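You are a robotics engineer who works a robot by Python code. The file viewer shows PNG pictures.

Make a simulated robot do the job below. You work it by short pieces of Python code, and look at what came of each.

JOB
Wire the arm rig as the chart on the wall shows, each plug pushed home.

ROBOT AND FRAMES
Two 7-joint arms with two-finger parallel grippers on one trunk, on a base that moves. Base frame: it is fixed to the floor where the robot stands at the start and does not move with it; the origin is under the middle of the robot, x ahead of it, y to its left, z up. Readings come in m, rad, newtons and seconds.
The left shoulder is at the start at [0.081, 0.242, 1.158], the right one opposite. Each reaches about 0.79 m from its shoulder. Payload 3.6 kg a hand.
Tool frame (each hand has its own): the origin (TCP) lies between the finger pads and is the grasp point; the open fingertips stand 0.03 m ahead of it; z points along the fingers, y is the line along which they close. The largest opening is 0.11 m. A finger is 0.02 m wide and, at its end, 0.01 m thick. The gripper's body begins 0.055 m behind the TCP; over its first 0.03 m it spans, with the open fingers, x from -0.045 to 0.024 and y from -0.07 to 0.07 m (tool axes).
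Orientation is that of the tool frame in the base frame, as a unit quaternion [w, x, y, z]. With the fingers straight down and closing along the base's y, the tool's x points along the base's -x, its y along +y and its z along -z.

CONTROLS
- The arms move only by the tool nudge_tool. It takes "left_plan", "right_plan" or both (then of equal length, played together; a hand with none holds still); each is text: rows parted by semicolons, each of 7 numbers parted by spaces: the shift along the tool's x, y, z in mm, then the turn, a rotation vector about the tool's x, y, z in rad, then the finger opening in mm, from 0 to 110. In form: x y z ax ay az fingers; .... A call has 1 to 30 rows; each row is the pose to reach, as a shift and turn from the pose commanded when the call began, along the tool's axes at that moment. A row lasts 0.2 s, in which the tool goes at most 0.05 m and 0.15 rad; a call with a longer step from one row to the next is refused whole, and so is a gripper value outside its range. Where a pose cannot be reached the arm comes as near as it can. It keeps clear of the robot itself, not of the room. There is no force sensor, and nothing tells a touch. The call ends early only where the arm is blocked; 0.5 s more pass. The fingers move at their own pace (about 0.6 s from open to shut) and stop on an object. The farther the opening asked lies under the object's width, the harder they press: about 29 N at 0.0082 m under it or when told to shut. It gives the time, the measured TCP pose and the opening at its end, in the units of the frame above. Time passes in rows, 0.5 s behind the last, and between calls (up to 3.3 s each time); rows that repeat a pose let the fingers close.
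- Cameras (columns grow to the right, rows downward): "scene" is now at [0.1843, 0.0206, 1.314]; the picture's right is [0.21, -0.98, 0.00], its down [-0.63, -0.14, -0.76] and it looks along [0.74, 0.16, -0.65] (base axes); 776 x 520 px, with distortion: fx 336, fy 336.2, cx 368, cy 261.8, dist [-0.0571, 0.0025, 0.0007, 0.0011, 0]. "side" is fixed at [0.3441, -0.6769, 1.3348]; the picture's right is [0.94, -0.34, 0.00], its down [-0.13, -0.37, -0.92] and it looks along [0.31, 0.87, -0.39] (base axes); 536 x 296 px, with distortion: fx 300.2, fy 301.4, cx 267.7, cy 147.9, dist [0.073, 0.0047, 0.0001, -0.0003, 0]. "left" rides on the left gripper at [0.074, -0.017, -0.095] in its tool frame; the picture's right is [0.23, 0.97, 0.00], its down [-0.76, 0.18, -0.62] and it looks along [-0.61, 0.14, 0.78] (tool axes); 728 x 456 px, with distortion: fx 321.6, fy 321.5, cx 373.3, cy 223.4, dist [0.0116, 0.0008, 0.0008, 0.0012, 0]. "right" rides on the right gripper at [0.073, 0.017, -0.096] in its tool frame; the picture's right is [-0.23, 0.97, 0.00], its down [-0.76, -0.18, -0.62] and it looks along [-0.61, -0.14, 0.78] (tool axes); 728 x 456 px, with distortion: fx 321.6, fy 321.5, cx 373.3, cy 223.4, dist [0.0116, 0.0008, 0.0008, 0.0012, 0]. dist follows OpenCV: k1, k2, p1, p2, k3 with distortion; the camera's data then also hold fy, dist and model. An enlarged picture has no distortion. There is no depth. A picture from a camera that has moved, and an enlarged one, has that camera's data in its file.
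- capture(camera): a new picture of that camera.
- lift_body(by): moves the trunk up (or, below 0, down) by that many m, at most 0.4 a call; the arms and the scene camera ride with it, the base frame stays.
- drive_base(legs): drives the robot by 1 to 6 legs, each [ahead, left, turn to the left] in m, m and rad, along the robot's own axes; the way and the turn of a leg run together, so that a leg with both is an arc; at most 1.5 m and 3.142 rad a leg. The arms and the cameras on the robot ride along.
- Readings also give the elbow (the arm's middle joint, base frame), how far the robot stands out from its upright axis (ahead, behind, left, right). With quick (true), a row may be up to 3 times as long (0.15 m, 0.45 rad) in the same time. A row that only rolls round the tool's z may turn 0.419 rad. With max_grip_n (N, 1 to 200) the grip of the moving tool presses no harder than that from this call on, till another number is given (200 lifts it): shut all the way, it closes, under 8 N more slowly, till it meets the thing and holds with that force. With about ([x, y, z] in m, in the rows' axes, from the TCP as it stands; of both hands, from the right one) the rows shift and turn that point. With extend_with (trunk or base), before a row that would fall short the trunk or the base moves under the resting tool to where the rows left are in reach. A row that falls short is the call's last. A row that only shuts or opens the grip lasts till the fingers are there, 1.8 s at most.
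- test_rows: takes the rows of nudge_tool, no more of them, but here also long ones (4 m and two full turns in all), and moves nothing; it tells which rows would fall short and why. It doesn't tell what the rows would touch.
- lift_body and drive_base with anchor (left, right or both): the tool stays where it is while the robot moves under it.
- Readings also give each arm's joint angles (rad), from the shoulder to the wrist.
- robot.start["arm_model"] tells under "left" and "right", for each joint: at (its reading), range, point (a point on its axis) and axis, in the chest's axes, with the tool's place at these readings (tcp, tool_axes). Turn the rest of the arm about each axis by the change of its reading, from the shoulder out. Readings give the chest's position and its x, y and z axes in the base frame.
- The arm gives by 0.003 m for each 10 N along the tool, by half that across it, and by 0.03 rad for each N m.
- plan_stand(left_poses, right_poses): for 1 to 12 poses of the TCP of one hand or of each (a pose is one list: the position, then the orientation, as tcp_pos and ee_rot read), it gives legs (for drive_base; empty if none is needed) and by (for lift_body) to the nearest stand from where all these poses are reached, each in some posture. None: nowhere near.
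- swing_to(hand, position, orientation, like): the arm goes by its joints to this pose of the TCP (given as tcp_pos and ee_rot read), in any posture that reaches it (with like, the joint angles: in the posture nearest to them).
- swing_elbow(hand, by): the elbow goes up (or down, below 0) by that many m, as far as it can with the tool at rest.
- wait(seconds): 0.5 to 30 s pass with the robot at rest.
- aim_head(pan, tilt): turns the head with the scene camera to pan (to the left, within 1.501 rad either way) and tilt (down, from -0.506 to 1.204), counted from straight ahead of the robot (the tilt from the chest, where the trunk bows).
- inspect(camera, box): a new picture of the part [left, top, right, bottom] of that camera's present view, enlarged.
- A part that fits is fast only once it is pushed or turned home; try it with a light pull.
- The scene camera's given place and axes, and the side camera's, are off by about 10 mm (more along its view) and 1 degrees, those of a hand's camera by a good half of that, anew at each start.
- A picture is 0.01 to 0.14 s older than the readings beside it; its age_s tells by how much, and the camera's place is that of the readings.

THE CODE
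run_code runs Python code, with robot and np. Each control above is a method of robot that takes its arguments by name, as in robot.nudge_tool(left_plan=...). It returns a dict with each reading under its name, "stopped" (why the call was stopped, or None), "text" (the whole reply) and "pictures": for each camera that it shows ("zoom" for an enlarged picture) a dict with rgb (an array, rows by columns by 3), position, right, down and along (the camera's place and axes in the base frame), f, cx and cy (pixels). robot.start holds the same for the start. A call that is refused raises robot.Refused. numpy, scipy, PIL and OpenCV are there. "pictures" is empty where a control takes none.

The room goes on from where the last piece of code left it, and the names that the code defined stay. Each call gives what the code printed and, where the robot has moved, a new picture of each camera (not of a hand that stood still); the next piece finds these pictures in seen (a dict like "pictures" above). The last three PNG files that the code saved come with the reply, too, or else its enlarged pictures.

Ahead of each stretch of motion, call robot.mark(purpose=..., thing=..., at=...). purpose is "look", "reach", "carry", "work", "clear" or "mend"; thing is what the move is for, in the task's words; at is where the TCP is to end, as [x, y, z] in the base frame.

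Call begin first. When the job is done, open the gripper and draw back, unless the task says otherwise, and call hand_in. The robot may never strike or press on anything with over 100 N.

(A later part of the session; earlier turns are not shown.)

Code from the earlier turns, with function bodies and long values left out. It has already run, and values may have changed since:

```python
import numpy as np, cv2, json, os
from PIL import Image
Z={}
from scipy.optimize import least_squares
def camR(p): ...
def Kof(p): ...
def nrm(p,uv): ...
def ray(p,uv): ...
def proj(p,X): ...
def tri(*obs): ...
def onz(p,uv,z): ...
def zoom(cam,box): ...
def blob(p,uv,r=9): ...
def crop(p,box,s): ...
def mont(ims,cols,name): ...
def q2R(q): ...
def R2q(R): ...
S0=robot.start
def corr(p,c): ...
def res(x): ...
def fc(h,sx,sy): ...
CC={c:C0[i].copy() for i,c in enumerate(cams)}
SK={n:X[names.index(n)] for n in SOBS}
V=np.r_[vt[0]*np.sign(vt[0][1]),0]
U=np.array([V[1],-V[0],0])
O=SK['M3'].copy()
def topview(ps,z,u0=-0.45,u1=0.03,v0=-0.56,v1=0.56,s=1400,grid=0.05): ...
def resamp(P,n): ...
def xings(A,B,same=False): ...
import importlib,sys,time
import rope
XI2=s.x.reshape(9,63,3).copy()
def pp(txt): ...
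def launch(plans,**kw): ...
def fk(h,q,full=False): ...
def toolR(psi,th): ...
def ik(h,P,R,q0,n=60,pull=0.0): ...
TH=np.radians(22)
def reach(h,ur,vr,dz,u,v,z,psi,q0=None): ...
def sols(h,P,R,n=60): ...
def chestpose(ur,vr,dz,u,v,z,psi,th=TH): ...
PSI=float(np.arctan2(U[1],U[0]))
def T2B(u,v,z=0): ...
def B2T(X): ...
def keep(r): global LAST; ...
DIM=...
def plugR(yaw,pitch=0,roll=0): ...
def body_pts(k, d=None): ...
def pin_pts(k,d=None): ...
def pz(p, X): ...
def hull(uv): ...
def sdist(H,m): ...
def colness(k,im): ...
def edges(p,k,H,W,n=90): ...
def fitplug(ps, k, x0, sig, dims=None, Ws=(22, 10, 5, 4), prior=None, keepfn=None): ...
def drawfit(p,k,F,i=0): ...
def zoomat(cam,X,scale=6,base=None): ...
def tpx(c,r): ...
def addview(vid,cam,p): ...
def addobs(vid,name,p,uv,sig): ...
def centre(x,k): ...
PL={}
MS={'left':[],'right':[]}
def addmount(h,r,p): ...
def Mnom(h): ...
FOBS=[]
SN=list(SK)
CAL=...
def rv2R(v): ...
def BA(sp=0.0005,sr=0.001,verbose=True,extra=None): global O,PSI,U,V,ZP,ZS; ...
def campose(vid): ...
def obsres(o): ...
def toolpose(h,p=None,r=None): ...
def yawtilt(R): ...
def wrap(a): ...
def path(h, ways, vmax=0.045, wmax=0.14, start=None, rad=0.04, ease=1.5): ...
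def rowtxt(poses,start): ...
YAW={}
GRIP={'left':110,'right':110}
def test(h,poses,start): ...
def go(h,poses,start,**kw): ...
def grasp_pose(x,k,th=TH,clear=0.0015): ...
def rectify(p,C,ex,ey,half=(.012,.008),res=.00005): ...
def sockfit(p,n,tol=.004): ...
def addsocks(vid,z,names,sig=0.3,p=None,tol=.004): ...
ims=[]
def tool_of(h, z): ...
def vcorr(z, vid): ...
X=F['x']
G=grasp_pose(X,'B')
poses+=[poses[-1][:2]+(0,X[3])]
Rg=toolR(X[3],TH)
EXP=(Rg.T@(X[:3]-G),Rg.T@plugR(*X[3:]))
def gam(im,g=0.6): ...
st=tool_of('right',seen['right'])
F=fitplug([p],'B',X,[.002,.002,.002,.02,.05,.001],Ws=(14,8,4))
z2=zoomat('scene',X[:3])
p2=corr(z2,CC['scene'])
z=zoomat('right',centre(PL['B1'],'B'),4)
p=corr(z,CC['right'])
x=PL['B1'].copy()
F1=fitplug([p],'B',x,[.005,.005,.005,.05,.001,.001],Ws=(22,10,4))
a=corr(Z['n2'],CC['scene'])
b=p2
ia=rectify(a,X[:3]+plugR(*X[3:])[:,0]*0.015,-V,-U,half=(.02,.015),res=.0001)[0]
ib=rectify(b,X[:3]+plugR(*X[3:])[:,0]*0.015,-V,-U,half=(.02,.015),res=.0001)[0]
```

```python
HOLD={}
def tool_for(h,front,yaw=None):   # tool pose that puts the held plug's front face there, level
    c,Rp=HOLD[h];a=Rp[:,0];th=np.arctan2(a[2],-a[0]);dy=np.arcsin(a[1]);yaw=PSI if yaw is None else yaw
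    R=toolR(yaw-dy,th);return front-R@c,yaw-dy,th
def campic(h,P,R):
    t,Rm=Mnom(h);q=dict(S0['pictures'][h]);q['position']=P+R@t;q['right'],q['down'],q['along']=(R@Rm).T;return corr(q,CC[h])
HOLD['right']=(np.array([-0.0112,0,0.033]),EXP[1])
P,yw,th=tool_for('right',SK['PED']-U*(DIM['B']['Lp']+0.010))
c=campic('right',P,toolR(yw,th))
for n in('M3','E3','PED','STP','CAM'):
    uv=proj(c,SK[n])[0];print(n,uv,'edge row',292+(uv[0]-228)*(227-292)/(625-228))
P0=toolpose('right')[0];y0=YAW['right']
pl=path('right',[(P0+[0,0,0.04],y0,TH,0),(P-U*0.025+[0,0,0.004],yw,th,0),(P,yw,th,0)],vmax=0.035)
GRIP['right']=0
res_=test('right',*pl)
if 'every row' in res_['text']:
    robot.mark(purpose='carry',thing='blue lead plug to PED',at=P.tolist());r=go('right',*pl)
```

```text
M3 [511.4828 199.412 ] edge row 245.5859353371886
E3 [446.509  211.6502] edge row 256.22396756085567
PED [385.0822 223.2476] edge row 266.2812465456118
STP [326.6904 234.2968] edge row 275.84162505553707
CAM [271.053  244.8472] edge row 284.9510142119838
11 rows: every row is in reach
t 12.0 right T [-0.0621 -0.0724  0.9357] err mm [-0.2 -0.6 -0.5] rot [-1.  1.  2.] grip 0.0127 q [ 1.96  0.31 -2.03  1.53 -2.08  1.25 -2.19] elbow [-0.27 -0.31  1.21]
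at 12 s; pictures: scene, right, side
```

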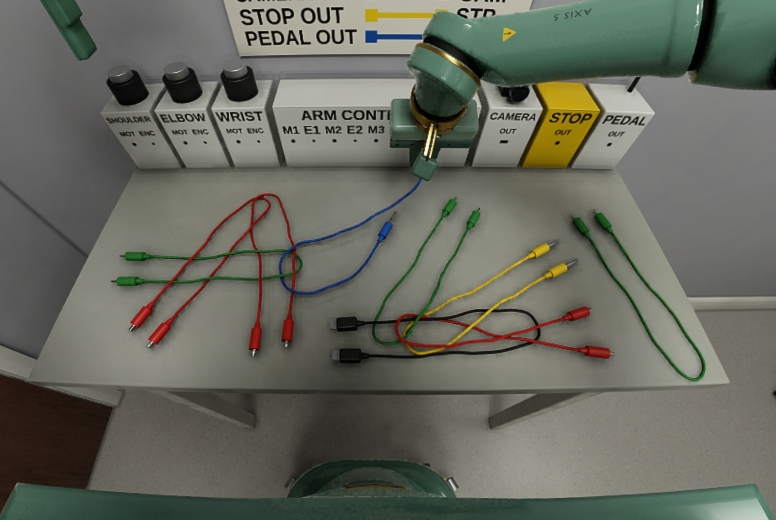

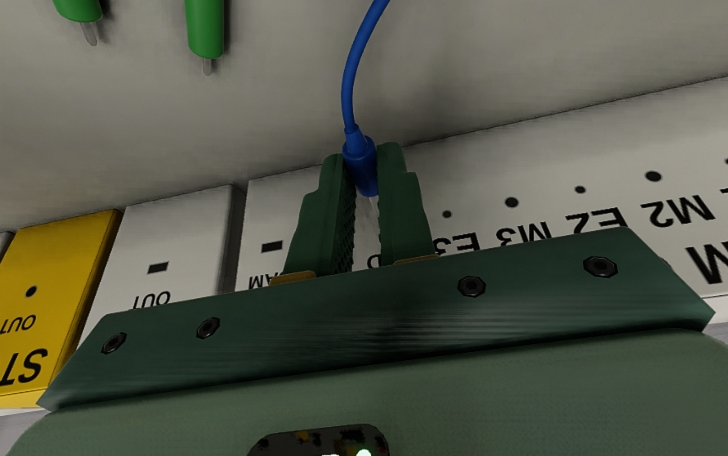

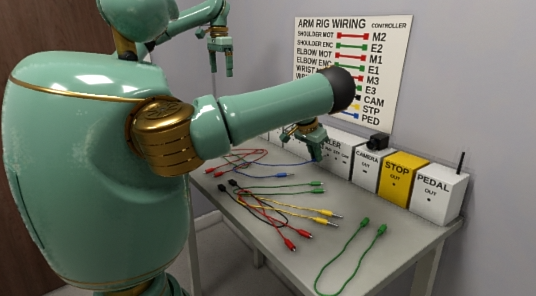

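```python
def bodyrow(h,u): return 292+(u-228)*(227-292)/(625-228) if h=='right' else 238+(u-180)*(298-238)/(600-180)
def socks_seen(h,maxn=8,near=None):
    base=robot.capture(camera=h)['pictures'][h];c=corr(base,CC[h]);out=[]
    cand=[n for n in SN if (SK[n]-c['position'])@c['along']>0.05]
    cand=[n for n in cand if 12<proj(c,SK[n])[0][0]<716 and 10<proj(c,SK[n])[0][1]<bodyrow(h,proj(c,SK[n])[0][0])-4]
    cand.sort(key=lambda n:np.linalg.norm(SK[n]-c['position']))
    for n in cand:
        z=zoomat(h,SK[n],4,base);s=sockfit(corr(z,CC[h]),n)
        if s: out.append((n,z,s[0],s[1]))
        if len(out)>=maxn: break
    return base,out
addmount('right',LAST,seen['right'])
base,so_=socks_seen('right');addview('right3','right',base)
for n,z,uv,b in so_: addobs('right3',n,z,uv,0.5);print(n,(np.array(b)*[1e3,1e3,4e3,4e3]).round(2))
BA()
def fingerkeep(h,Pt,Rt,w):   # drop edge points that lie on or next to the nearer finger
    sy=1 if h=='right' else -1
    Fp=np.array([[x,sy*y,zz] for x in(-.0105,.0105) for y in(w/2-.0006,w/2+.015) for zz in(-.04,.0305)])
    def f(p,e,y):
        if not len(e): return e
        return e[sdist(hull(pz(p,Pt+Fp@Rt.T)),e)>3]
    return f
def held_fit(h,k,z,sig=(.001,.0001,.001,.004,.02)):
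    p=corr(z,CC[h]);Pt,Rt=tool_of(h,z);c,Rp=HOLD[h];a=Rt@Rp[:,0];x0=np.r_[Pt+Rt@c,np.arctan2(a[1],a[0]),np.arcsin(a[2]),0]
    pr=lambda y:np.r_[(Rt.T@(y[:3]-Pt)-c)/sig[:3],(plugR(*y[3:6])[:,0]@Rt[:,1])/sig[3],(y[4]-x0[4])/sig[4]]
    F=fitplug([p],k,x0,[.005,.005,.005,.05,.2,.0001 if k!='K' else .02],Ws=(18,8,4),prior=pr,keepfn=fingerkeep(h,Pt,Rt,LAST[h+'_grip_width']))
    F['c']=Rt.T@(F['x'][:3]-Pt);F['R']=Rt.T@plugR(*F['x'][3:]);F['tip']=F['c']+F['R'][:,0]*DIM[k]['Lp'];F['p']=p;return F
Pt,Rt=tool_of('right',base);z=vcorr(zoomat('right',Pt+Rt@(HOLD['right'][0]-0.004*HOLD['right'][1][:,0]),4.5,base),'right3')
F=held_fit('right','B',z);print(F['c'],F['R'][:,0],F['n'],F['med'],F['sd'],'pitch',np.degrees(F['x'][4]),'yaw',np.degrees(F['x'][3]-PSI))
tip=F['x'][:3]+plugR(*F['x'][3:])[:,0]*DIM['B']['Lp'];print('tip-socket mm',(B2T(tip)-B2T(SK['PED']))*1000)
zs=zoomat('side',SK['PED']);ps_=corr(zs,CC['side']);im=np.ascontiguousarray(zs['rgb']).copy()
for Xp in(tip,SK['PED']): cv2.drawMarker(im,tuple(pz(ps_,Xp)[0].round().astype(int).tolist()),(255,0,0),cv2.MARKER_CROSS,5,1)
mont([gam(drawfit(F['p'],'B',F)),cv2.resize(im[70:224,150:386],None,fx=3,fy=3,interpolation=cv2.INTER_CUBIC)],2,'m.png')
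```

```text
E3 [ 1.37 -0.76  4.61  4.43]
M3 [ 1.71 -0.82  6.55  6.4 ]
CAM [ 0.44 -0.66 15.17  6.49]
E2 [ 2.03 -0.78  4.58  4.4 ]
M2 [ 2.43 -0.84  6.54  6.39]
CO [-0.2  -0.6  15.17  6.48]
SO [-0.71 -0.51  7.44  7.29]
C [[-5.6057  1.2318  5.1761 -1.2393 -4.5087 -1.5519]
 [ 6.8294  2.8103 -7.6366 -1.249  11.0946  1.8972]
 [ 3.0532  7.7206 -3.7177 -3.3007  7.269   7.5185]
 [ 1.5525  5.0437 -1.5695 -0.7527 12.7216  7.1261]] 
sd [[0.6284 0.6582 0.6565 1.0746 1.0202 1.0157]
 [3.1139 5.7819 1.6161 4.5324 2.8841 5.6257]
 [0.2445 0.3084 0.4859 1.7311 1.2762 1.0033]
 [0.1713 0.2125 0.4687 1.1326 0.9784 0.836 ]] 
O [0.8512 0.1963 0.9097] [0.0005 0.0003 0.0005] psi 0.2837915230185272 zp 0.8563606809958698 0.0005159379868800787 fg [0.0098 0.0007] 
sv [ 432.6575  396.6713  336.7225  300.7288  240.7517  204.7512  143.8729  107.8706   71.9681   35.9521   -0.      -35.986   -71.9312 -107.9071 -143.858
 -222.75   -318.5504 -414.3643]
scene0 41 rms 0.35 [ 0.06  0.02 -0.39  0.14  0.03 -0.04]
side0 18 rms 0.27 [ 0.01 -0.04  0.   -0.01 -0.01 -0.08]
left0 9 rms 0.44 [-0.13  0.37  0.36 -0.28 -0.46  0.19]
right0 5 rms 0.18 [-0.06  0.29  0.18  0.46 -0.11  0.88]
scene1 35 rms 0.43 [ 0.05  0.03  0.37 -0.1  -0.02  0.1 ]
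left1 7 rms 0.27 [-0.27  0.18 -0.42  0.57  0.88  0.02]
right1 16 rms 0.59 [ 0.65 -0.74 -0.09 -0.53 -0.64 -0.9 ]
right2 5 rms 0.31 [ 0.57 -0.49  0.02  0.52 -0.48 -0.8 ]
right3 7 rms 0.19 [-0.89  0.38 -0.02 -0.13  0.25  0.94]
finger [-0.1 -0.1 -0.1  0.3 -0.1 -0.2 -0.4  0.3 -0.3  0.2  0.   0.4  0.1  0.6  0.  -1.2 -0.  -0.3  0.4  0.1 -0.3 -0.1]
[-0.0117 -0.      0.0334] [-0.9274 -0.0025  0.374 ] [49] [0.36] [0.0003 0.0001 0.0002 0.0028 0.0086 0.0001] pitch -0.12120310039218031 yaw 0.06040718888410913
tip-socket mm [-10.6749  -0.0687  -0.8993]
at 12 s; pictures: m.png
```

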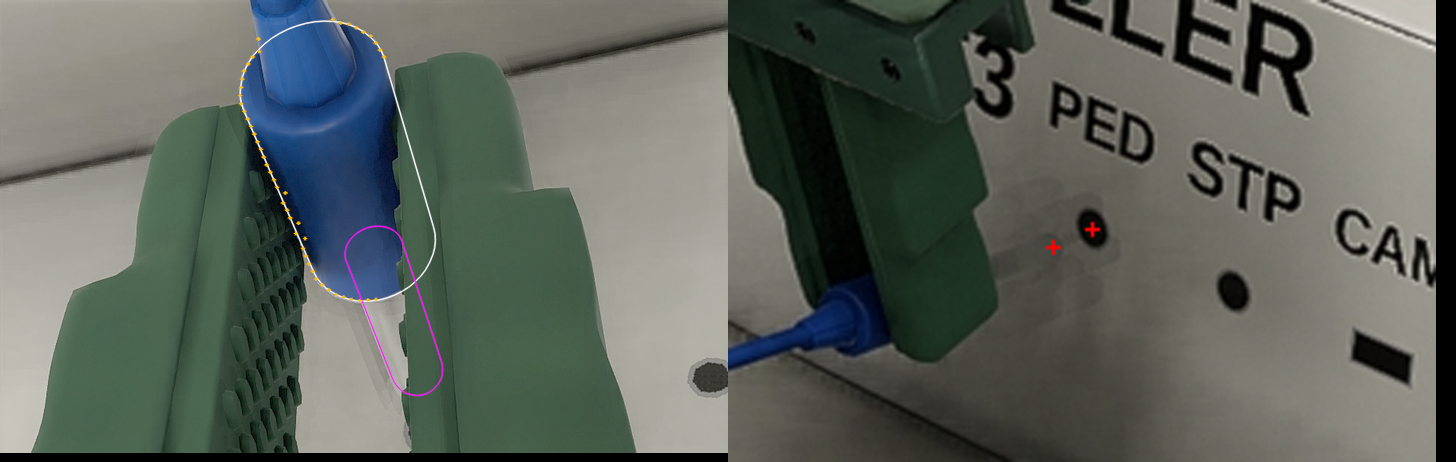

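```python
def ncorr(z,N):
    q=dict(z);R=rv2R(N[3:])@camR(z);q['position']=np.array(z['position'])+N[:3];q['right'],q['down'],q['along']=R.T;return q
VN=[3]
def locate(h,maxn=6,store=False):
    base,so_=socks_seen(h,maxn)
    def f(N):
        return np.r_[np.concatenate([(pz(corr(ncorr(z,N),CC[h]),SK[n])[0]-uv)/0.5 for n,z,uv,b in so_]) if so_ else [],N/np.r_[[.0007]*3,[.001]*3]]
    s=least_squares(f,np.zeros(6),x_scale=1e-3);N=s.x
    if store and len(so_)>=2:
        VN[0]+=1;vid=f'{h}{VN[0]}';addview(vid,h,base);CAL['N'][vid]=N.copy()
        for n,z,uv,b in so_: addobs(vid,n,z,uv,0.5)
    return base,N,[n for n,*_ in so_],float(np.sqrt(np.mean(s.fun[:-6]**2))) if so_ else None
def measure(h,k,sock,store=False,show=True,**kw):
    base,N,ns,rms=locate(h,store=store);Pt,Rt=tool_of(h,ncorr(base,N))
    z=ncorr(zoomat(h,Pt+Rt@(HOLD[h][0]-0.006*HOLD[h][1][:,0]),4.5,base),N);F=held_fit(h,k,z,**kw)
    ax=plugR(*F['x'][3:])[:,0];tip=F['x'][:3]+ax*DIM[k]['Lp'];F['e']=B2T(tip)-B2T(SK[sock]);F['ef']=B2T(F['x'][:3])-B2T(SK[sock]);F['st']=(Pt,Rt);F['N']=N
    print(ns,'rms',rms and round(rms,2),'N',(N*1000).round(1),'| in hand',(F['c']*1000).round(2),F['n'],F['med'],'| pitch %.2f yaw %.2f roll %.2f'%tuple(np.degrees([F['x'][4],wrap(F['x'][3]-PSI),F['x'][5]])),'tip mm',(F['e']*1000).round(2),'face mm',(F['ef']*1000).round(2))
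    if show: Image.fromarray(gam(drawfit(F['p'],k,F))).save('fit.png')
    return F
def rel(h,steps,R=None,**kw):   # steps: (du,dv,dz in mm from the pose now commanded, opening)
    R=toolpose(h)[1] if R is None else R
    txt='; '.join('%.2f %.2f %.2f 0 0 0 %.1f'%(*(R.T@(s[0]*U+s[1]*V+np.array([0,0,s[2]]))),s[3]) for s in steps)
    P0=toolpose(h)[0];r=keep(robot.nudge_tool(**{h+'_plan':txt},**kw));GRIP[h]=steps[-1][3]
    print('t',r['t'],'stopped',r['stopped'],'moved mm',((B2T(r[h+'_tcp_pos'])-B2T(P0))*1000).round(1),'grip',r[h+'_grip_width']);return r
HOLD['right']=(F['c'],F['R'])
robot.mark(purpose='work',thing='blue lead plug into PED',at=(toolpose('right')[0]+U*0.04).tolist())
r=rel('right',[(4.5,0.07,0.9,0),(8.7,0.07,0.9,0)])
F=measure('right','B','PED',store=True)
```

```text
t 12.8 stopped None moved mm [ 8.2 -1.   0.3] grip 0.0127
['E3', 'M3', 'E2', 'CAM', 'M2', 'CO'] rms 0.31 N [ 0.4 -0.3  1.1  1.6  0.  -1.8] | in hand [-11.76  -0.02  33.43] [49] [0.35] | pitch -0.08 yaw -0.05 roll -0.00 tip mm [-1.41  0.04  0.72] face mm [-30.41   0.06   0.76]
at 13 s; pictures: scene, right, side, fit.png
```

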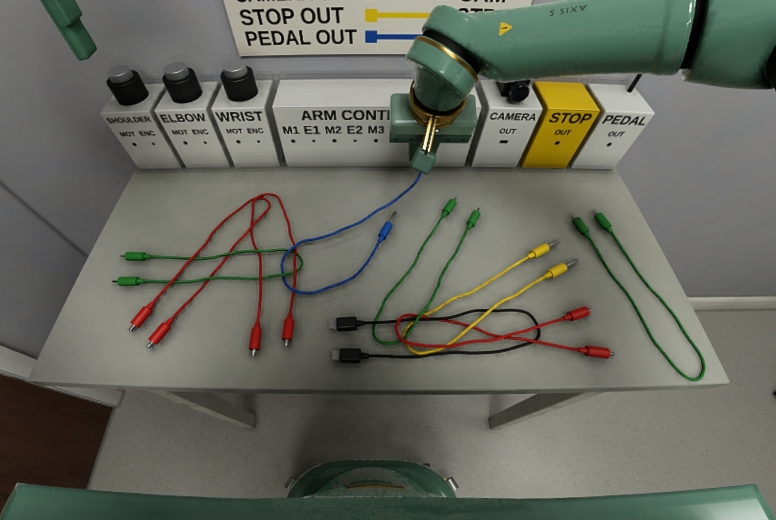

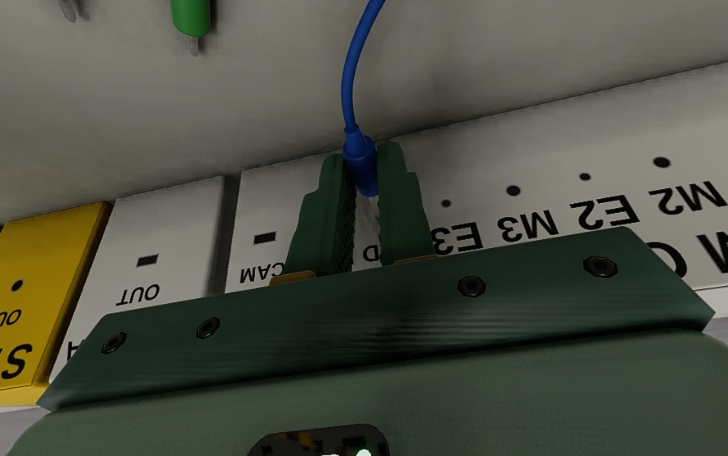

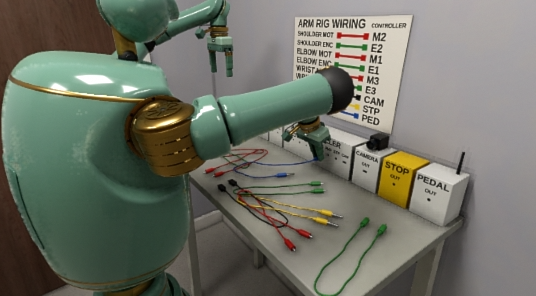

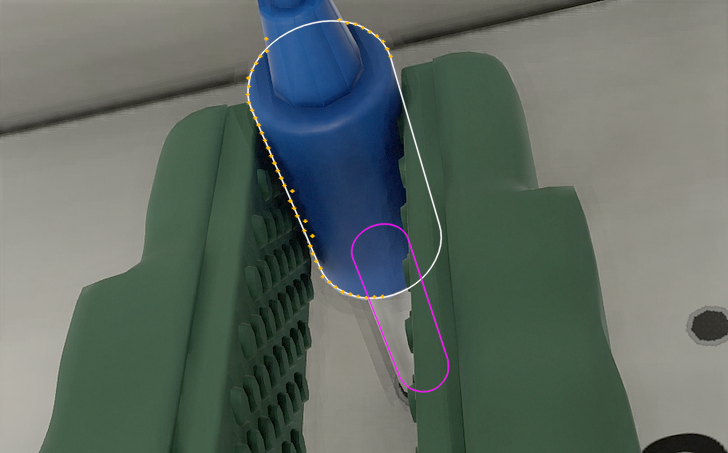

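```python
r=rel('right',[(0.7,-0.04,-0.7,0),(3,-0.04,-0.7,0),(6,-0.04,-0.7,0),(9,-0.04,-0.7,0)])
F=measure('right','B','PED',store=True)
```

```text
t 13.9 stopped None moved mm [ 8.   0.4 -0.7] grip 0.0127
['E3', 'M3', 'CAM', 'E2', 'M2', 'CO'] rms 0.28 N [ 0.2  1.  -0.2 -0.9 -0.3  0.1] | in hand [-11.78  -0.04  33.5 ] [48] [0.39] | pitch 0.06 yaw 0.17 roll 0.00 tip mm [ 7.11 -0.04 -0.27] face mm [-21.89  -0.12  -0.3 ]
at 14 s; pictures: scene, right, side, fit.png
```

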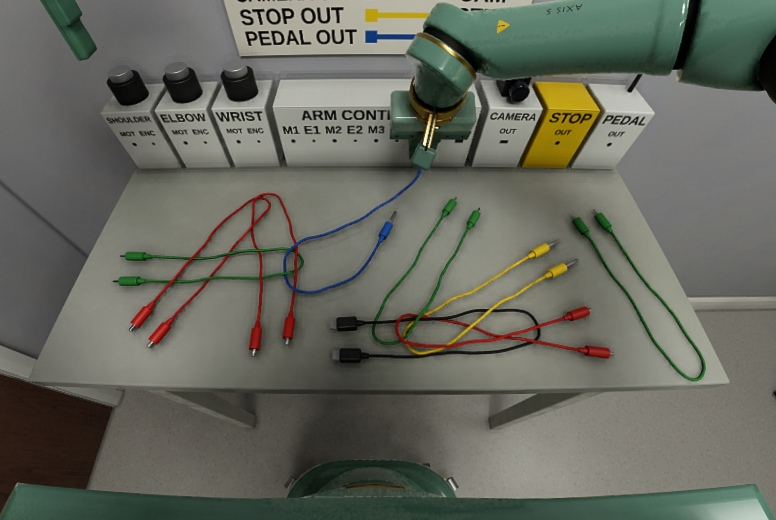

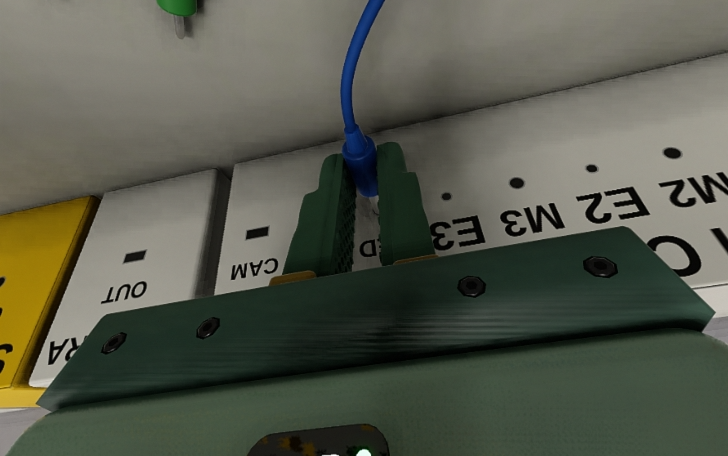

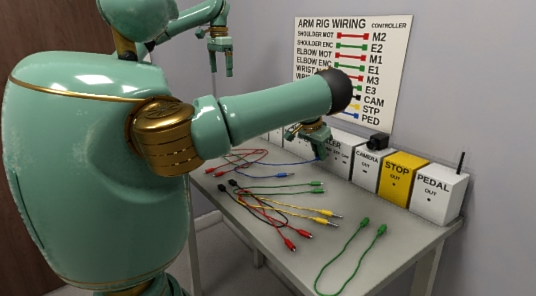

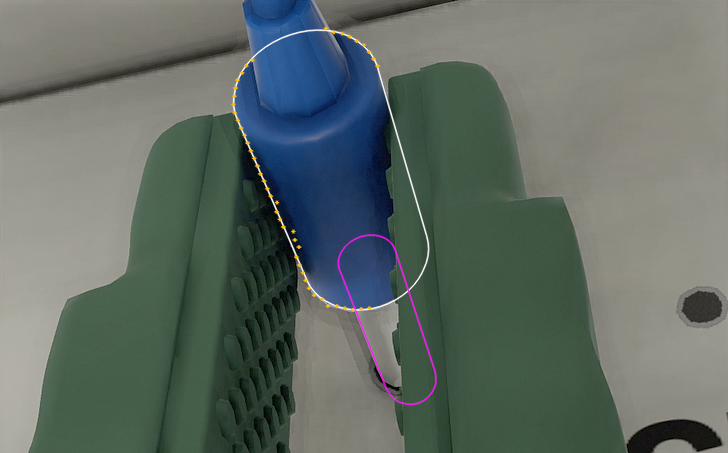

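```python
r=rel('right',[(5,0.05,0.1,0),(11,0.05,0.1,0),(17,0.05,0.1,0),(21,0.05,0.1,0),(24,0.05,0.1,0)])
F=measure('right','B','PED',store=True,show=False)
zs=zoomat('side',SK['PED'])
mont([gam(drawfit(F['p'],'B',F)),cv2.resize(zs['rgb'][70:224,150:386],None,fx=3,fy=3,interpolation=cv2.INTER_CUBIC)],2,'m.png')
```

```text
t 15.3 stopped None moved mm [21.3 -0.2  0.5] grip 0.0127
['E3', 'M3', 'CAM', 'E2', 'M2', 'CO'] rms 0.29 N [-0.1  0.4 -0.7  0.8  0.4 -0.8] | in hand [-11.91  -0.04  33.12] [49] [0.37] | pitch 0.29 yaw 0.11 roll -0.00 tip mm [27.17  0.19  0.58] face mm [-1.83  0.14  0.43]
at 15 s; pictures: scene, right, side, m.png
```

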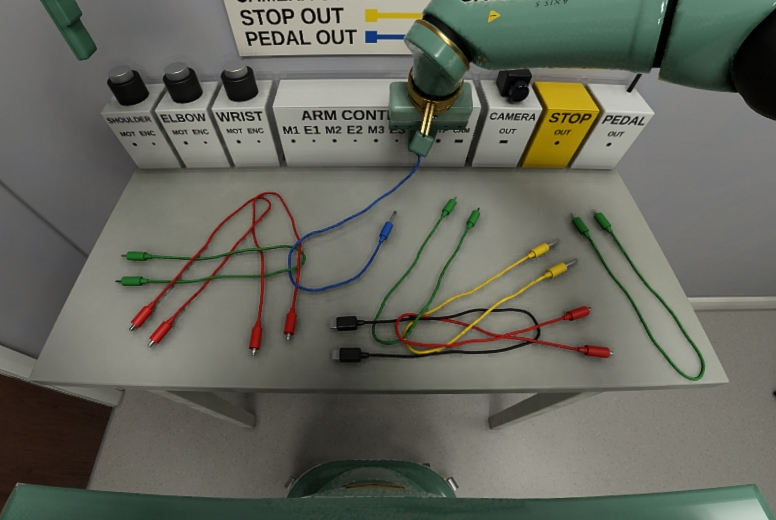

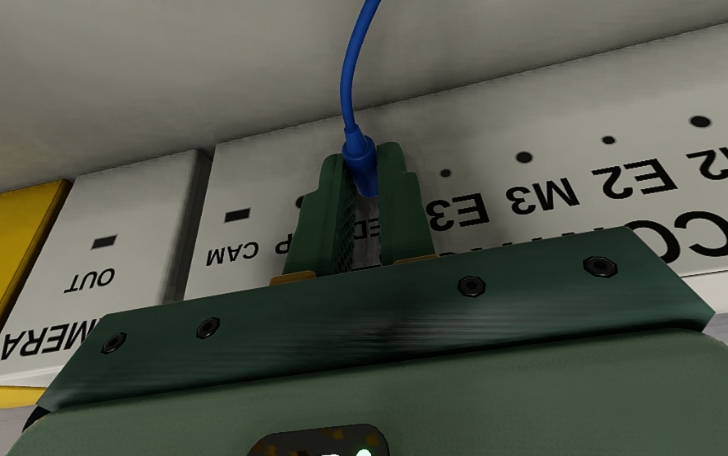

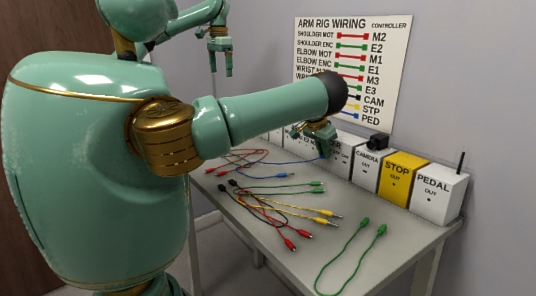

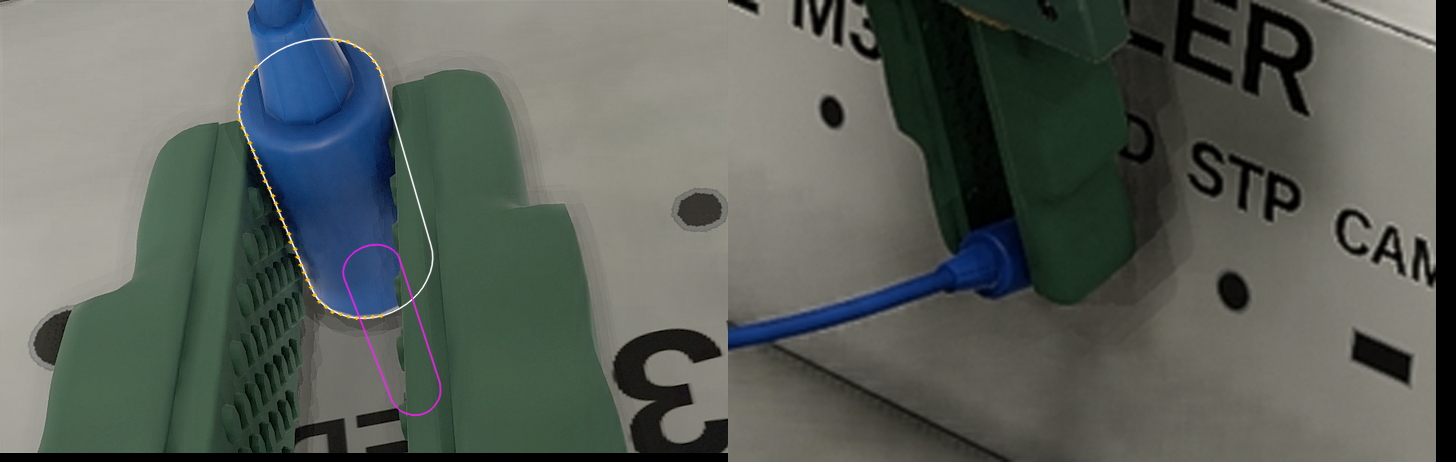

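```python
r=rel('right',[(2,0,0,0),(2,0,0,0)])
F=measure('right','B','PED',show=False)
```

```text
t 15.8 stopped None moved mm [1.3 0.4 0.5] grip 0.0127
['E3', 'M3', 'CAM', 'E2', 'M2', 'CO'] rms 0.34 N [-1.8 -0.7  0.4 -1.3 -0.1 -1. ] | in hand [-11.91  -0.04  33.14] [48] [0.34] | pitch 0.20 yaw 0.13 roll -0.00 tip mm [29.07  0.17  0.47] face mm [0.07 0.11 0.37]
at 16 s; pictures: scene, side, 149_zoom.png, 150_zoom.png, 151_zoom.png
```

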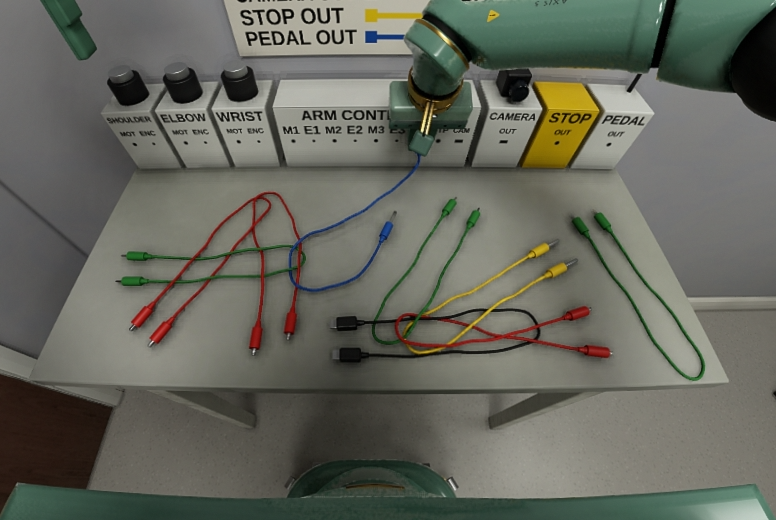

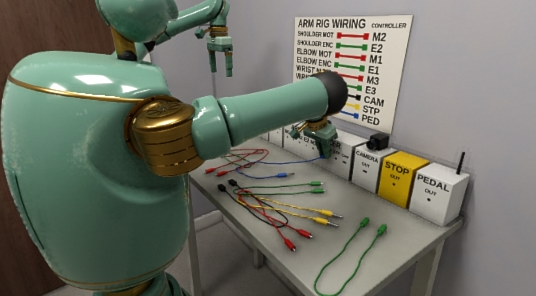

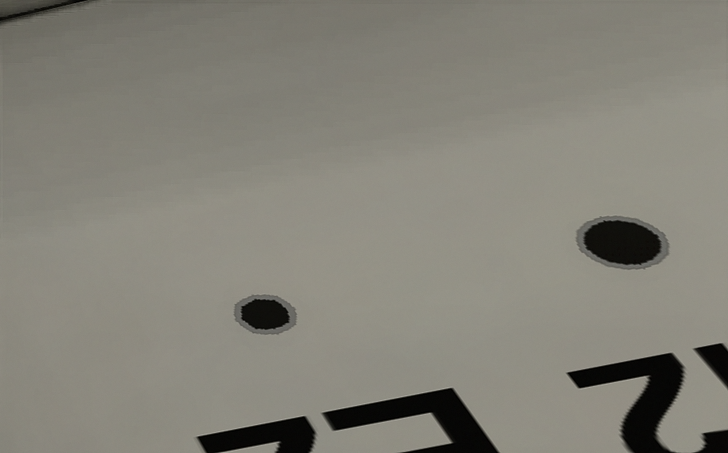

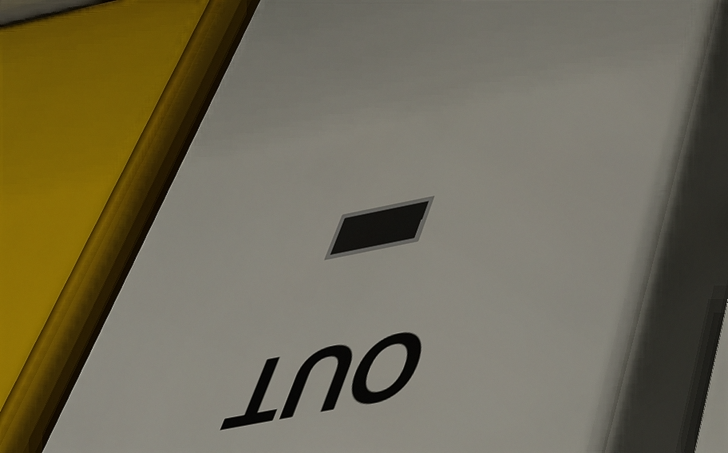

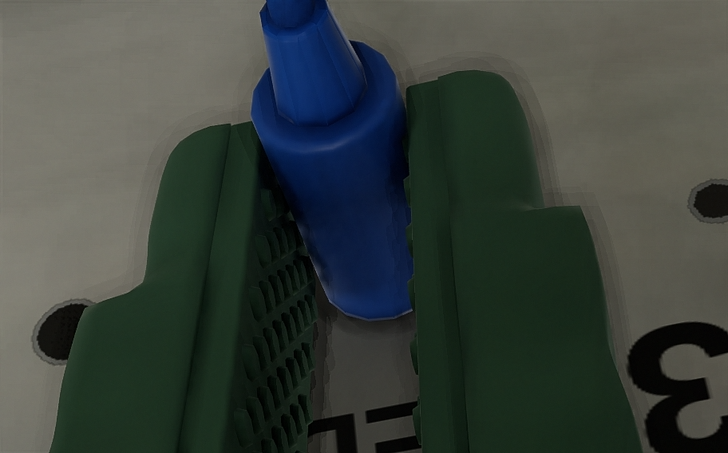

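```python
r=rel('right',[(1.5,0,0,0),(1.5,0,0,0)])
F=measure('right','B','PED',show=False)
robot.mark(purpose='work',thing='blue lead plug in PED, light pull',at=toolpose('right')[0].tolist())
r=rel('right',[(-3.5,0,0,0),(-6.5,0,0,0)])
F=measure('right','B','PED')
```

```text
t 16.4 stopped None moved mm [ 0.4 -0.   0. ] grip 0.0127
['E3', 'M3', 'CAM', 'E2', 'M2', 'CO'] rms 0.34 N [-1.4 -0.6  0.4 -1.1 -0.1 -1.3] | in hand [-11.83  -0.05  33.3 ] [49] [0.42] | pitch -0.30 yaw 0.10 roll -0.00 tip mm [29.74  0.14  0.05] face mm [0.74 0.09 0.2 ]
t 17.1 stopped None moved mm [-0.3 -0.  -0.5] grip 0.0127
['E3', 'M3', 'CAM', 'E2', 'M2', 'CO'] rms 0.34 N [-0.4 -0.2  0.   0.5  0.2 -0.9] | in hand [-11.9   -0.04  33.18] [48] [0.39] | pitch 0.72 yaw 0.07 roll 0.00 tip mm [29.76  0.16  0.5 ] face mm [0.76 0.13 0.13]
at 17 s; pictures: scene, side, fit.png
```

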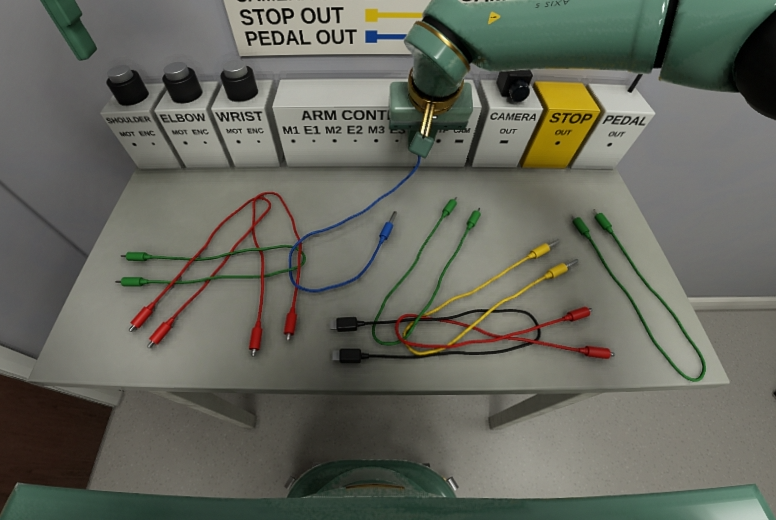

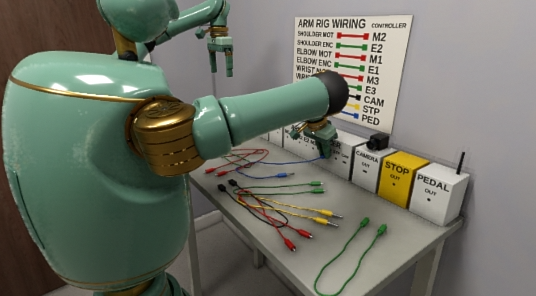

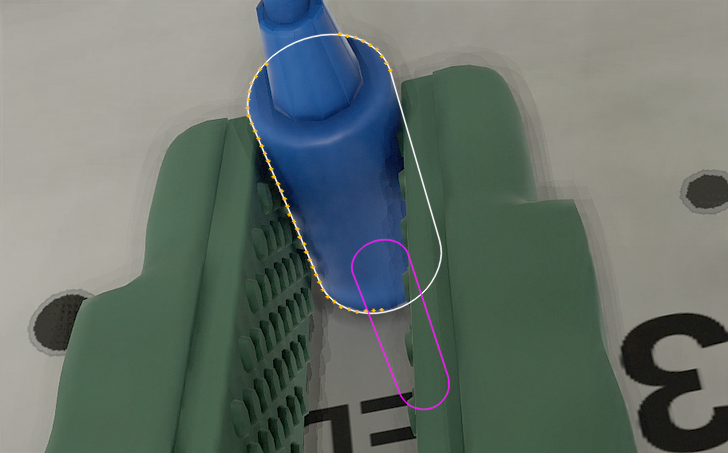

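```python
def release(h,ways,w=21,du=1.4,**kw):
    P0,R0=toolpose(h);y=YAW[h];th=yawtilt(R0)[1]
    first=[(P0+U*du/1000,R0,w,y),(P0+U*du/1000,R0,w,y)];GRIP[h]=w
    up=P0+[0,0,0.03]-U*0.008
    poses,_=path(h,[(up,y,th,w)]+ways,start=(P0+U*du/1000,R0),rad=0.03,**kw)
    return first+poses,(P0,R0)
PARK={'right':T2B(-0.25,-0.33,1.04),'left':T2B(-0.25,0.40,1.04)}
pl=release('right',[(T2B(-0.10,-0.12,1.02),None,None,None),(PARK['right'],PSI-0.5,TH,34)])
res_=test('right',*pl)
robot.mark(purpose='clear',thing='blue lead plug in PED',at=PARK['right'].tolist());r=go('right',*pl)
def scene_fit(k,x0,sig=(.01,.01,.0003,.2,.01,.001),Ws=(30,22,10,4)):
    base=robot.capture(camera='scene')['pictures']['scene']
    p=corr(zoomat('scene',centre(x0,k),6,base),CC['scene']);F=fitplug([p],k,x0,sig,Ws=Ws);F['p']=p
    print('scene fit',B2T(F['x'][:3]),'yaw %.1f pitch %.1f'%(np.degrees(wrap(F['x'][3]-PSI)),np.degrees(F['x'][4])),F['n'],F['med']);return F
def scene_guess(k,front,rear):   # two pixels of the head picture
    p=corr(robot.capture(camera='scene')['pictures']['scene'],CC['scene']);a,b=onz(p,front,ZP),onz(p,rear,ZP);d=(a-b)/np.linalg.norm(a-b)
    return np.r_[(a+b)/2+d*0.0141,np.arctan2(d[1],d[0]),0,0]
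def cropfit(F,k,s=1.5,w=150,h=110):
    uv=F['H'][0].mean(0).astype(int);im=drawfit(F['p'],k,F)[max(uv[1]-h,0):uv[1]+h,max(uv[0]-w,0):uv[0]+w];return cv2.resize(gam(im,0.8),None,fx=s,fy=s,interpolation=cv2.INTER_CUBIC)
Fa=scene_fit('B',np.r_[SK['PED'],PSI,0,0],sig=(.003,.003,.00003,.05,.03,.001),Ws=(14,8,4))
Fb=scene_fit('R',scene_guess('R',(254,349),(256,329)))
zs=zoomat('side',SK['PED'])
mont([cropfit(Fa,'B'),cropfit(Fb,'R'),cv2.resize(zs['rgb'][92:202,193:343],None,fx=3,fy=3,interpolation=cv2.INTER_CUBIC)],3,'m.png')
```

```text
13 rows: every row is in reach
t 20.2 right T [-0.2505 -0.3305  1.041 ] err mm [-0.4 -0.7  1. ] rot [ 3. -5.  1.] grip 0.0339 q [ 2.52  1.29 -2.17  2.4  -2.29  1.83 -2.17] elbow [-0.49 -0.53  1.22]
scene fit [ 0.0004 -0.0719  0.9097] yaw 0.1 pitch 0.4 [85] [0.17]
scene fit [-0.3507  0.1611  0.8563] yaw -179.1 pitch 0.0 [79] [0.17]
at 20 s; pictures: scene, right, side, m.png
```

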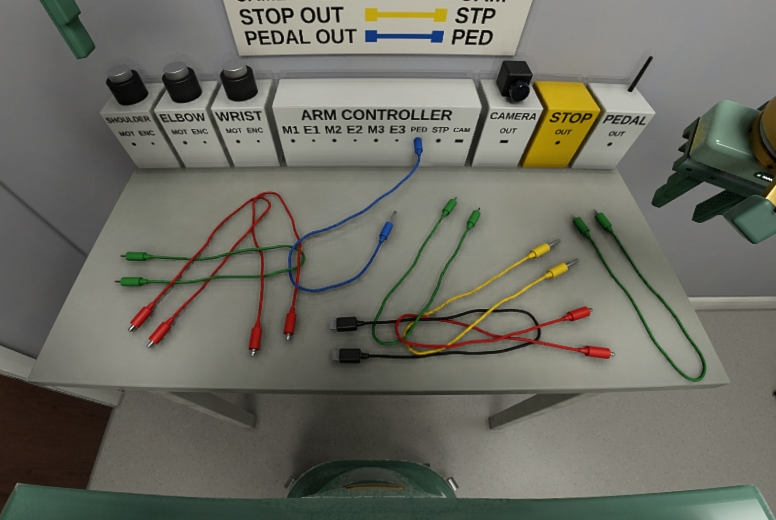

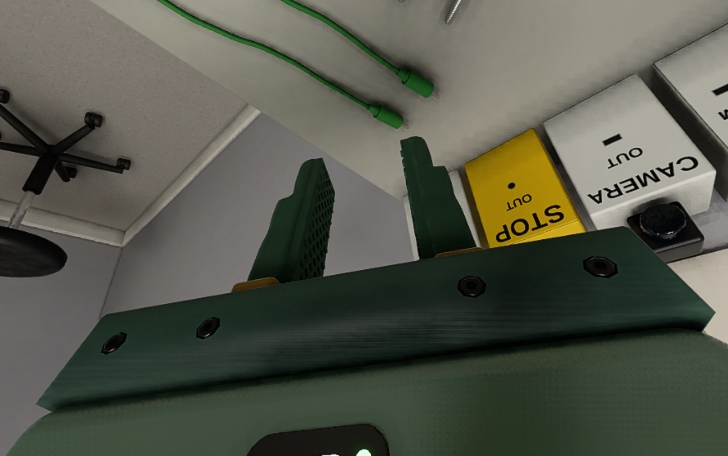

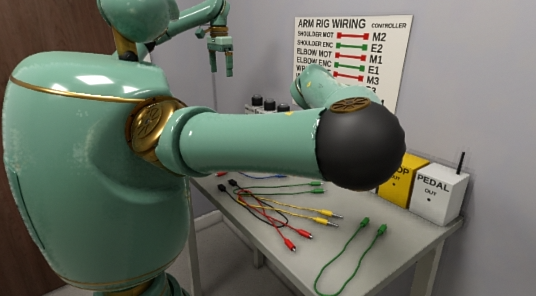

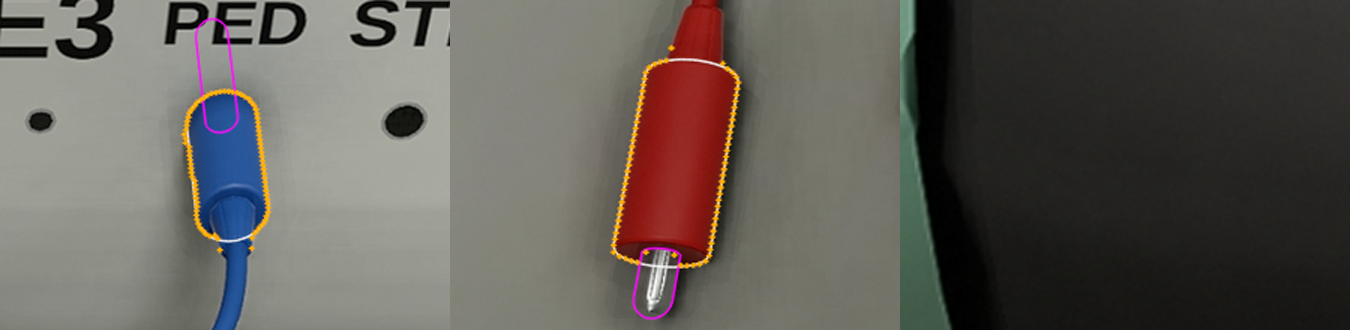

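```python
NOM=(np.array([-0.0120,0,0.0332]),toolR(0,TH).T)
def chain(h,segs,start=None):
    sy,sg=dict(YAW),dict(GRIP);out=[];st=start or toolpose(h);s0=st
    for w in segs:
        ps,_=path(h,w,start=st);out+=ps;st=ps[-1][:2];YAW[h]=ps[-1][3];GRIP[h]=ps[-1][2]
    YAW.clear();YAW.update(sy);GRIP.update(sg);return out,s0
def presock(k,sock,gap=0.008): return SK[sock]-U*(DIM[k]['Lp']+gap)-toolR(PSI,TH)@NOM[0]
def full_test(h,k,x,yaw,sock,yend=0):
    G=grasp_pose(x,k);S=presock(k,sock)
    pl=chain(h,[[(G+[0,0,0.09],PSI+yaw,TH,34),(G,PSI+yaw,TH,34)],[(G+[0,0,0.05],PSI+yaw,TH,0),(S-U*0.04+[0,0,0.015],PSI+yend,TH,0),(S+U*0.02,PSI+yend,TH,0)]]);return test(h,*pl)
x=Fb['x']
for yaw in(wrap(x[3]-PSI),wrap(x[3]-PSI)+2*np.pi): full_test('left','R',x,yaw,'EM')
Image.fromarray(np.zeros((4,4,3),np.uint8)).save('m.png')
```

```text
52 rows: every row is in reach
52 rows: left hand would fall short: row 7, 8, 9, 10, 11, 12, 13, 14, 15, 16, 17, 18, 19, 20 (row 7: joint 3, 7 at its end (1 is at the shoulder); short by 0.015 m and 0.157 rad; another posture of the arm reaches the last pose; with extend_with the robot looks for a place from which the rows are in reach)
at 20 s; pictures: scene, side
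```

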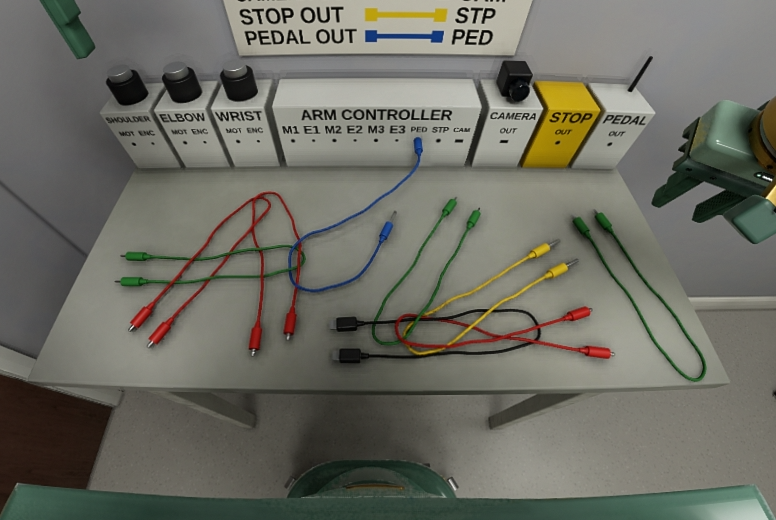

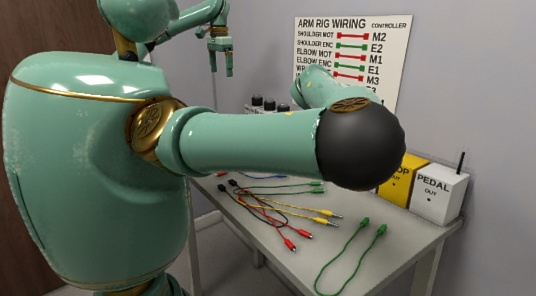

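```python
src=open('rope.py').read()
src=src.replace("def __init__(s,X,EI=8e-6,mu=0.6,muc=0.5):","def __init__(s,X,EI=1.4e-5,mu=0.6,muc=0.5,g=9.81,pm=1.0):").replace("s.w=np.tile(1/MASS,s.n);","s.w=np.tile(1/MASS,s.n);s.g=g*np.tile(np.where(RAD>.005,pm,1.0),s.n);").replace("np.array([0,0,-9.81])*(w>0)[:,None]","np.array([0,0,-1.])*(s.g*(w>0))[:,None]")
open('rope.py','w').write(src);importlib.reload(rope)
def topnow(s=800,grid=None,u0=-0.45,u1=0.02,v0=-0.49,v1=0.49,z=None):
    base=robot.capture(camera='scene')['pictures']['scene']
    ps=[corr(base,CC['scene'])]+[corr(zoom('scene',b),CC['scene']) for b in([60,130,400,390],[380,130,720,390],[220,120,560,380])]
    return topview(ps,z or ZP-0.003,u0,u1,v0,v1,s,grid)
ims=[topnow()]
for g,mu in((9.81,0.6),(4.5,0.6),(4.5,0.3)):
    s=rope.Sim(XI2,g=g,mu=mu)
    for i in range(100):s.step()
    s.move('B',0,'PED',h=0.06);ims.append(s.draw(800,f'g {g} mu {mu}'))
mont(ims,2,'m.png')
```

```text
Traceback (most recent call last):
  File "code42", line 4, in <module>
    open('rope.py','w').write(src);importlib.reload(rope)
                                   ~~~~~~~~~~~~~~~~^^^^^^
ImportError: module rope not in sys.modules
at 20 s; pictures: none, as the robot has not moved
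```

```python
import types
def loadrope():
    m=types.ModuleType('rope');exec(open('rope.py').read(),m.__dict__);return m
rope=loadrope()
def topnow(s=800,grid=None,u0=-0.45,u1=0.02,v0=-0.49,v1=0.49,z=None):
    base=robot.capture(camera='scene')['pictures']['scene']
    ps=[corr(base,CC['scene'])]+[corr(zoom('scene',b),CC['scene']) for b in([60,130,400,390],[380,130,720,390],[220,120,560,380])]
    return topview(ps,z or ZP-0.003,u0,u1,v0,v1,s,grid)
ims=[topnow()]
for g,mu in((9.81,0.6),(4.5,0.6),(4.5,0.3)):
    s=rope.Sim(XI2,g=g,mu=mu)
    for i in range(100):s.step()
    s.move('B',0,'PED',h=0.06);ims.append(s.draw(800,f'g {g} mu {mu}'))
mont(ims,2,'m.png')
```

```text
at 20 s; pictures: m.png
```

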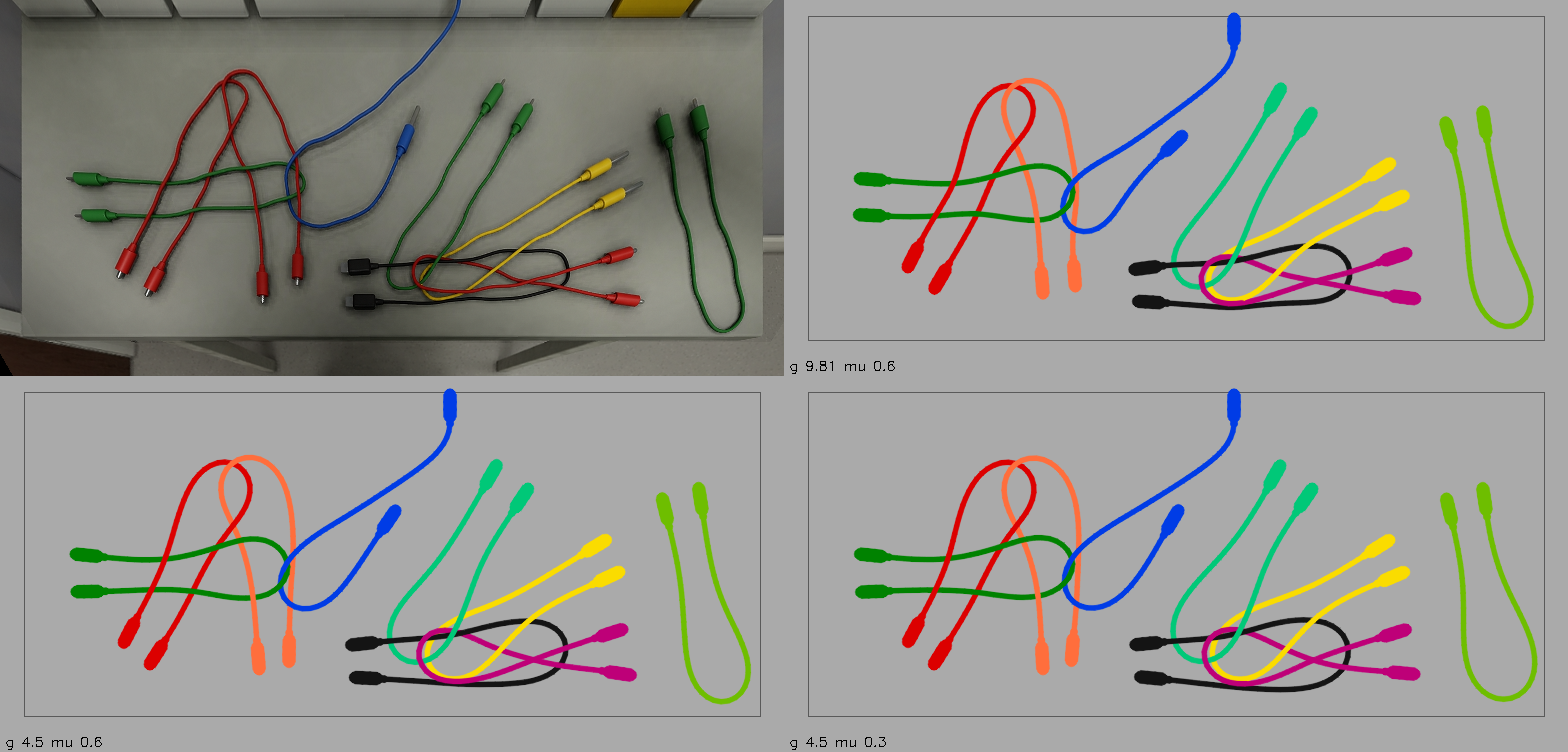

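```python
def pp(txt):
    out=[]
    for t in txt.split():
        a,k=t.split('>');kw={'h':0.07}
        if k[-1] in'+-': kw['turn']=1 if k[-1]=='+' else -1;k=k[:-1]
        if '@' in k:
            k,v=k.split('@');kw['via']=[tuple(map(float,q.split(','))) for q in v.split(';')]
        out.append((a[:-1],int(a[-1]),k,kw))
    return out
def simrun(plans,show=(),**kw):
    ps=launch(plans,**kw)
    for p in ps:p.wait()
    for n in plans: print(n,open(f'sim/{n}.txt').read())
    if show: Image.fromarray(np.vstack([np.array(Image.open(f'sim/{n}.png')) for n in show])).save('m.png')
simrun({'D1':'B0>PED RB0>M1+ RA0>M2+ GL1>E3 GL0>WE RA1>SM- RB1>EM- GM0>E1','D2':'B0>PED RB0>EM- RA0>M2+ GL1>E3 GL0>WE RB1>M1 RA1>SM- GM0>E1',
'D3':'B0>PED RB0>M1+ RA0>M2+ GL0>WE GL1>E3 RA1>SM- RB1>EM- GM0>E1','D4':'B0>PED RB0>M1+ RA0>M2+ GL0>E3 GL1>WE RA1>SM- RB1>EM- GM0>E1'},show=('D1','D2','D3','D4'),g=6)
```

```text
D1 B0>PED (-0.11,0.02,-47) d48 T0.1/0.0 | RB0>M1 (-0.34,0.17,-176) d39 T0.1/0.0 | RA0>M2 (-0.30,0.33,-208) d38 T0.0/0.0 | GL1>E3 (-0.25,0.38,95) d43 T0.0/0.0 | GL0>WE (-0.21,0.38,106) d83 T0.0/0.0 | RA1>SM (-0.33,0.29,150) d83 T0.1/0.0 | RB1>EM (-0.33,0.13,179) d65 T0.1/0.0 | GM0>E1 (-0.10,-0.13,-29) d47 T0.1/0.0
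{'GL-B': 1.0, 'GM-RC': -1.0, 'GM-K': -1.0, 'RC-Y': -1.0, 'RC-K': -1.0, 'Y-K': -1.0}
D2 B0>PED (-0.11,0.02,-47) d48 T0.1/0.0 | RB0>EM (-0.34,0.17,183) d39 T0.1/0.0 | RA0>M2 (-0.30,0.33,-204) d37 T0.1/0.0 | GL1>E3 (-0.25,0.38,93) d41 T0.0/0.0 | GL0>WE (-0.20,0.37,113) d83 T0.1/0.0 | RB1>M1 (-0.33,0.13,-178) d68 T0.1/0.0 | RA1>SM (-0.31,0.29,155) d83 T0.1/0.0 | GM0>E1 (-0.10,-0.13,-29) d47 T0.1/0.0
{'GL-B': 1.0, 'GM-RC': -1.0, 'GM-K': -1.0, 'RC-Y': -1.0, 'RC-K': -1.0, 'Y-K': -1.0}
D3 B0>PED (-0.11,0.02,-47) d48 T0.1/0.0 | RB0>M1 (-0.34,0.17,-176) d39 T0.1/0.0 | RA0>M2 (-0.30,0.33,-208) d38 T0.0/0.0 | GL0>WE (-0.20,0.38,92) d43 T0.0/0.0 | GL1>E3 (-0.25,0.38,101) d82 T0.0/0.0 | RA1>SM (-0.33,0.29,150) d83 T0.1/0.0 | RB1>EM (-0.33,0.13,180) d61 T0.1/0.0 | GM0>E1 (-0.10,-0.13,-29) d47 T0.1/0.0
{'GL-B': 1.5, 'GM-RC': -1.0, 'GM-K': -1.0, 'RC-Y': -1.0, 'RC-K': -1.0, 'Y-K': -1.0}
D4 B0>PED (-0.11,0.02,-47) d48 T0.1/0.0 | RB0>M1 (-0.34,0.17,-176) d39 T0.1/0.0 | RA0>M2 (-0.30,0.33,-208) d38 T0.0/0.0 | GL0>E3 (-0.20,0.38,92) d43 T0.0/0.0 | GL1>WE (-0.25,0.38,100) d83 T0.0/0.0 | RA1>SM (-0.32,0.29,152) d83 T0.1/0.0 | RB1>EM (-0.33,0.13,178) d72 T0.1/0.0 | GM0>E1 (-0.10,-0.13,-29) d47 T0.1/0.0
{'RB-GL': 1.5, 'GL-B': 1.0, 'GM-RC': -1.0, 'GM-K': -1.0, 'RC-Y': -1.0, 'RC-K': -1.0, 'Y-K': -1.0}
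at 20 s; pictures: D4.png, D3.png, m.png
```

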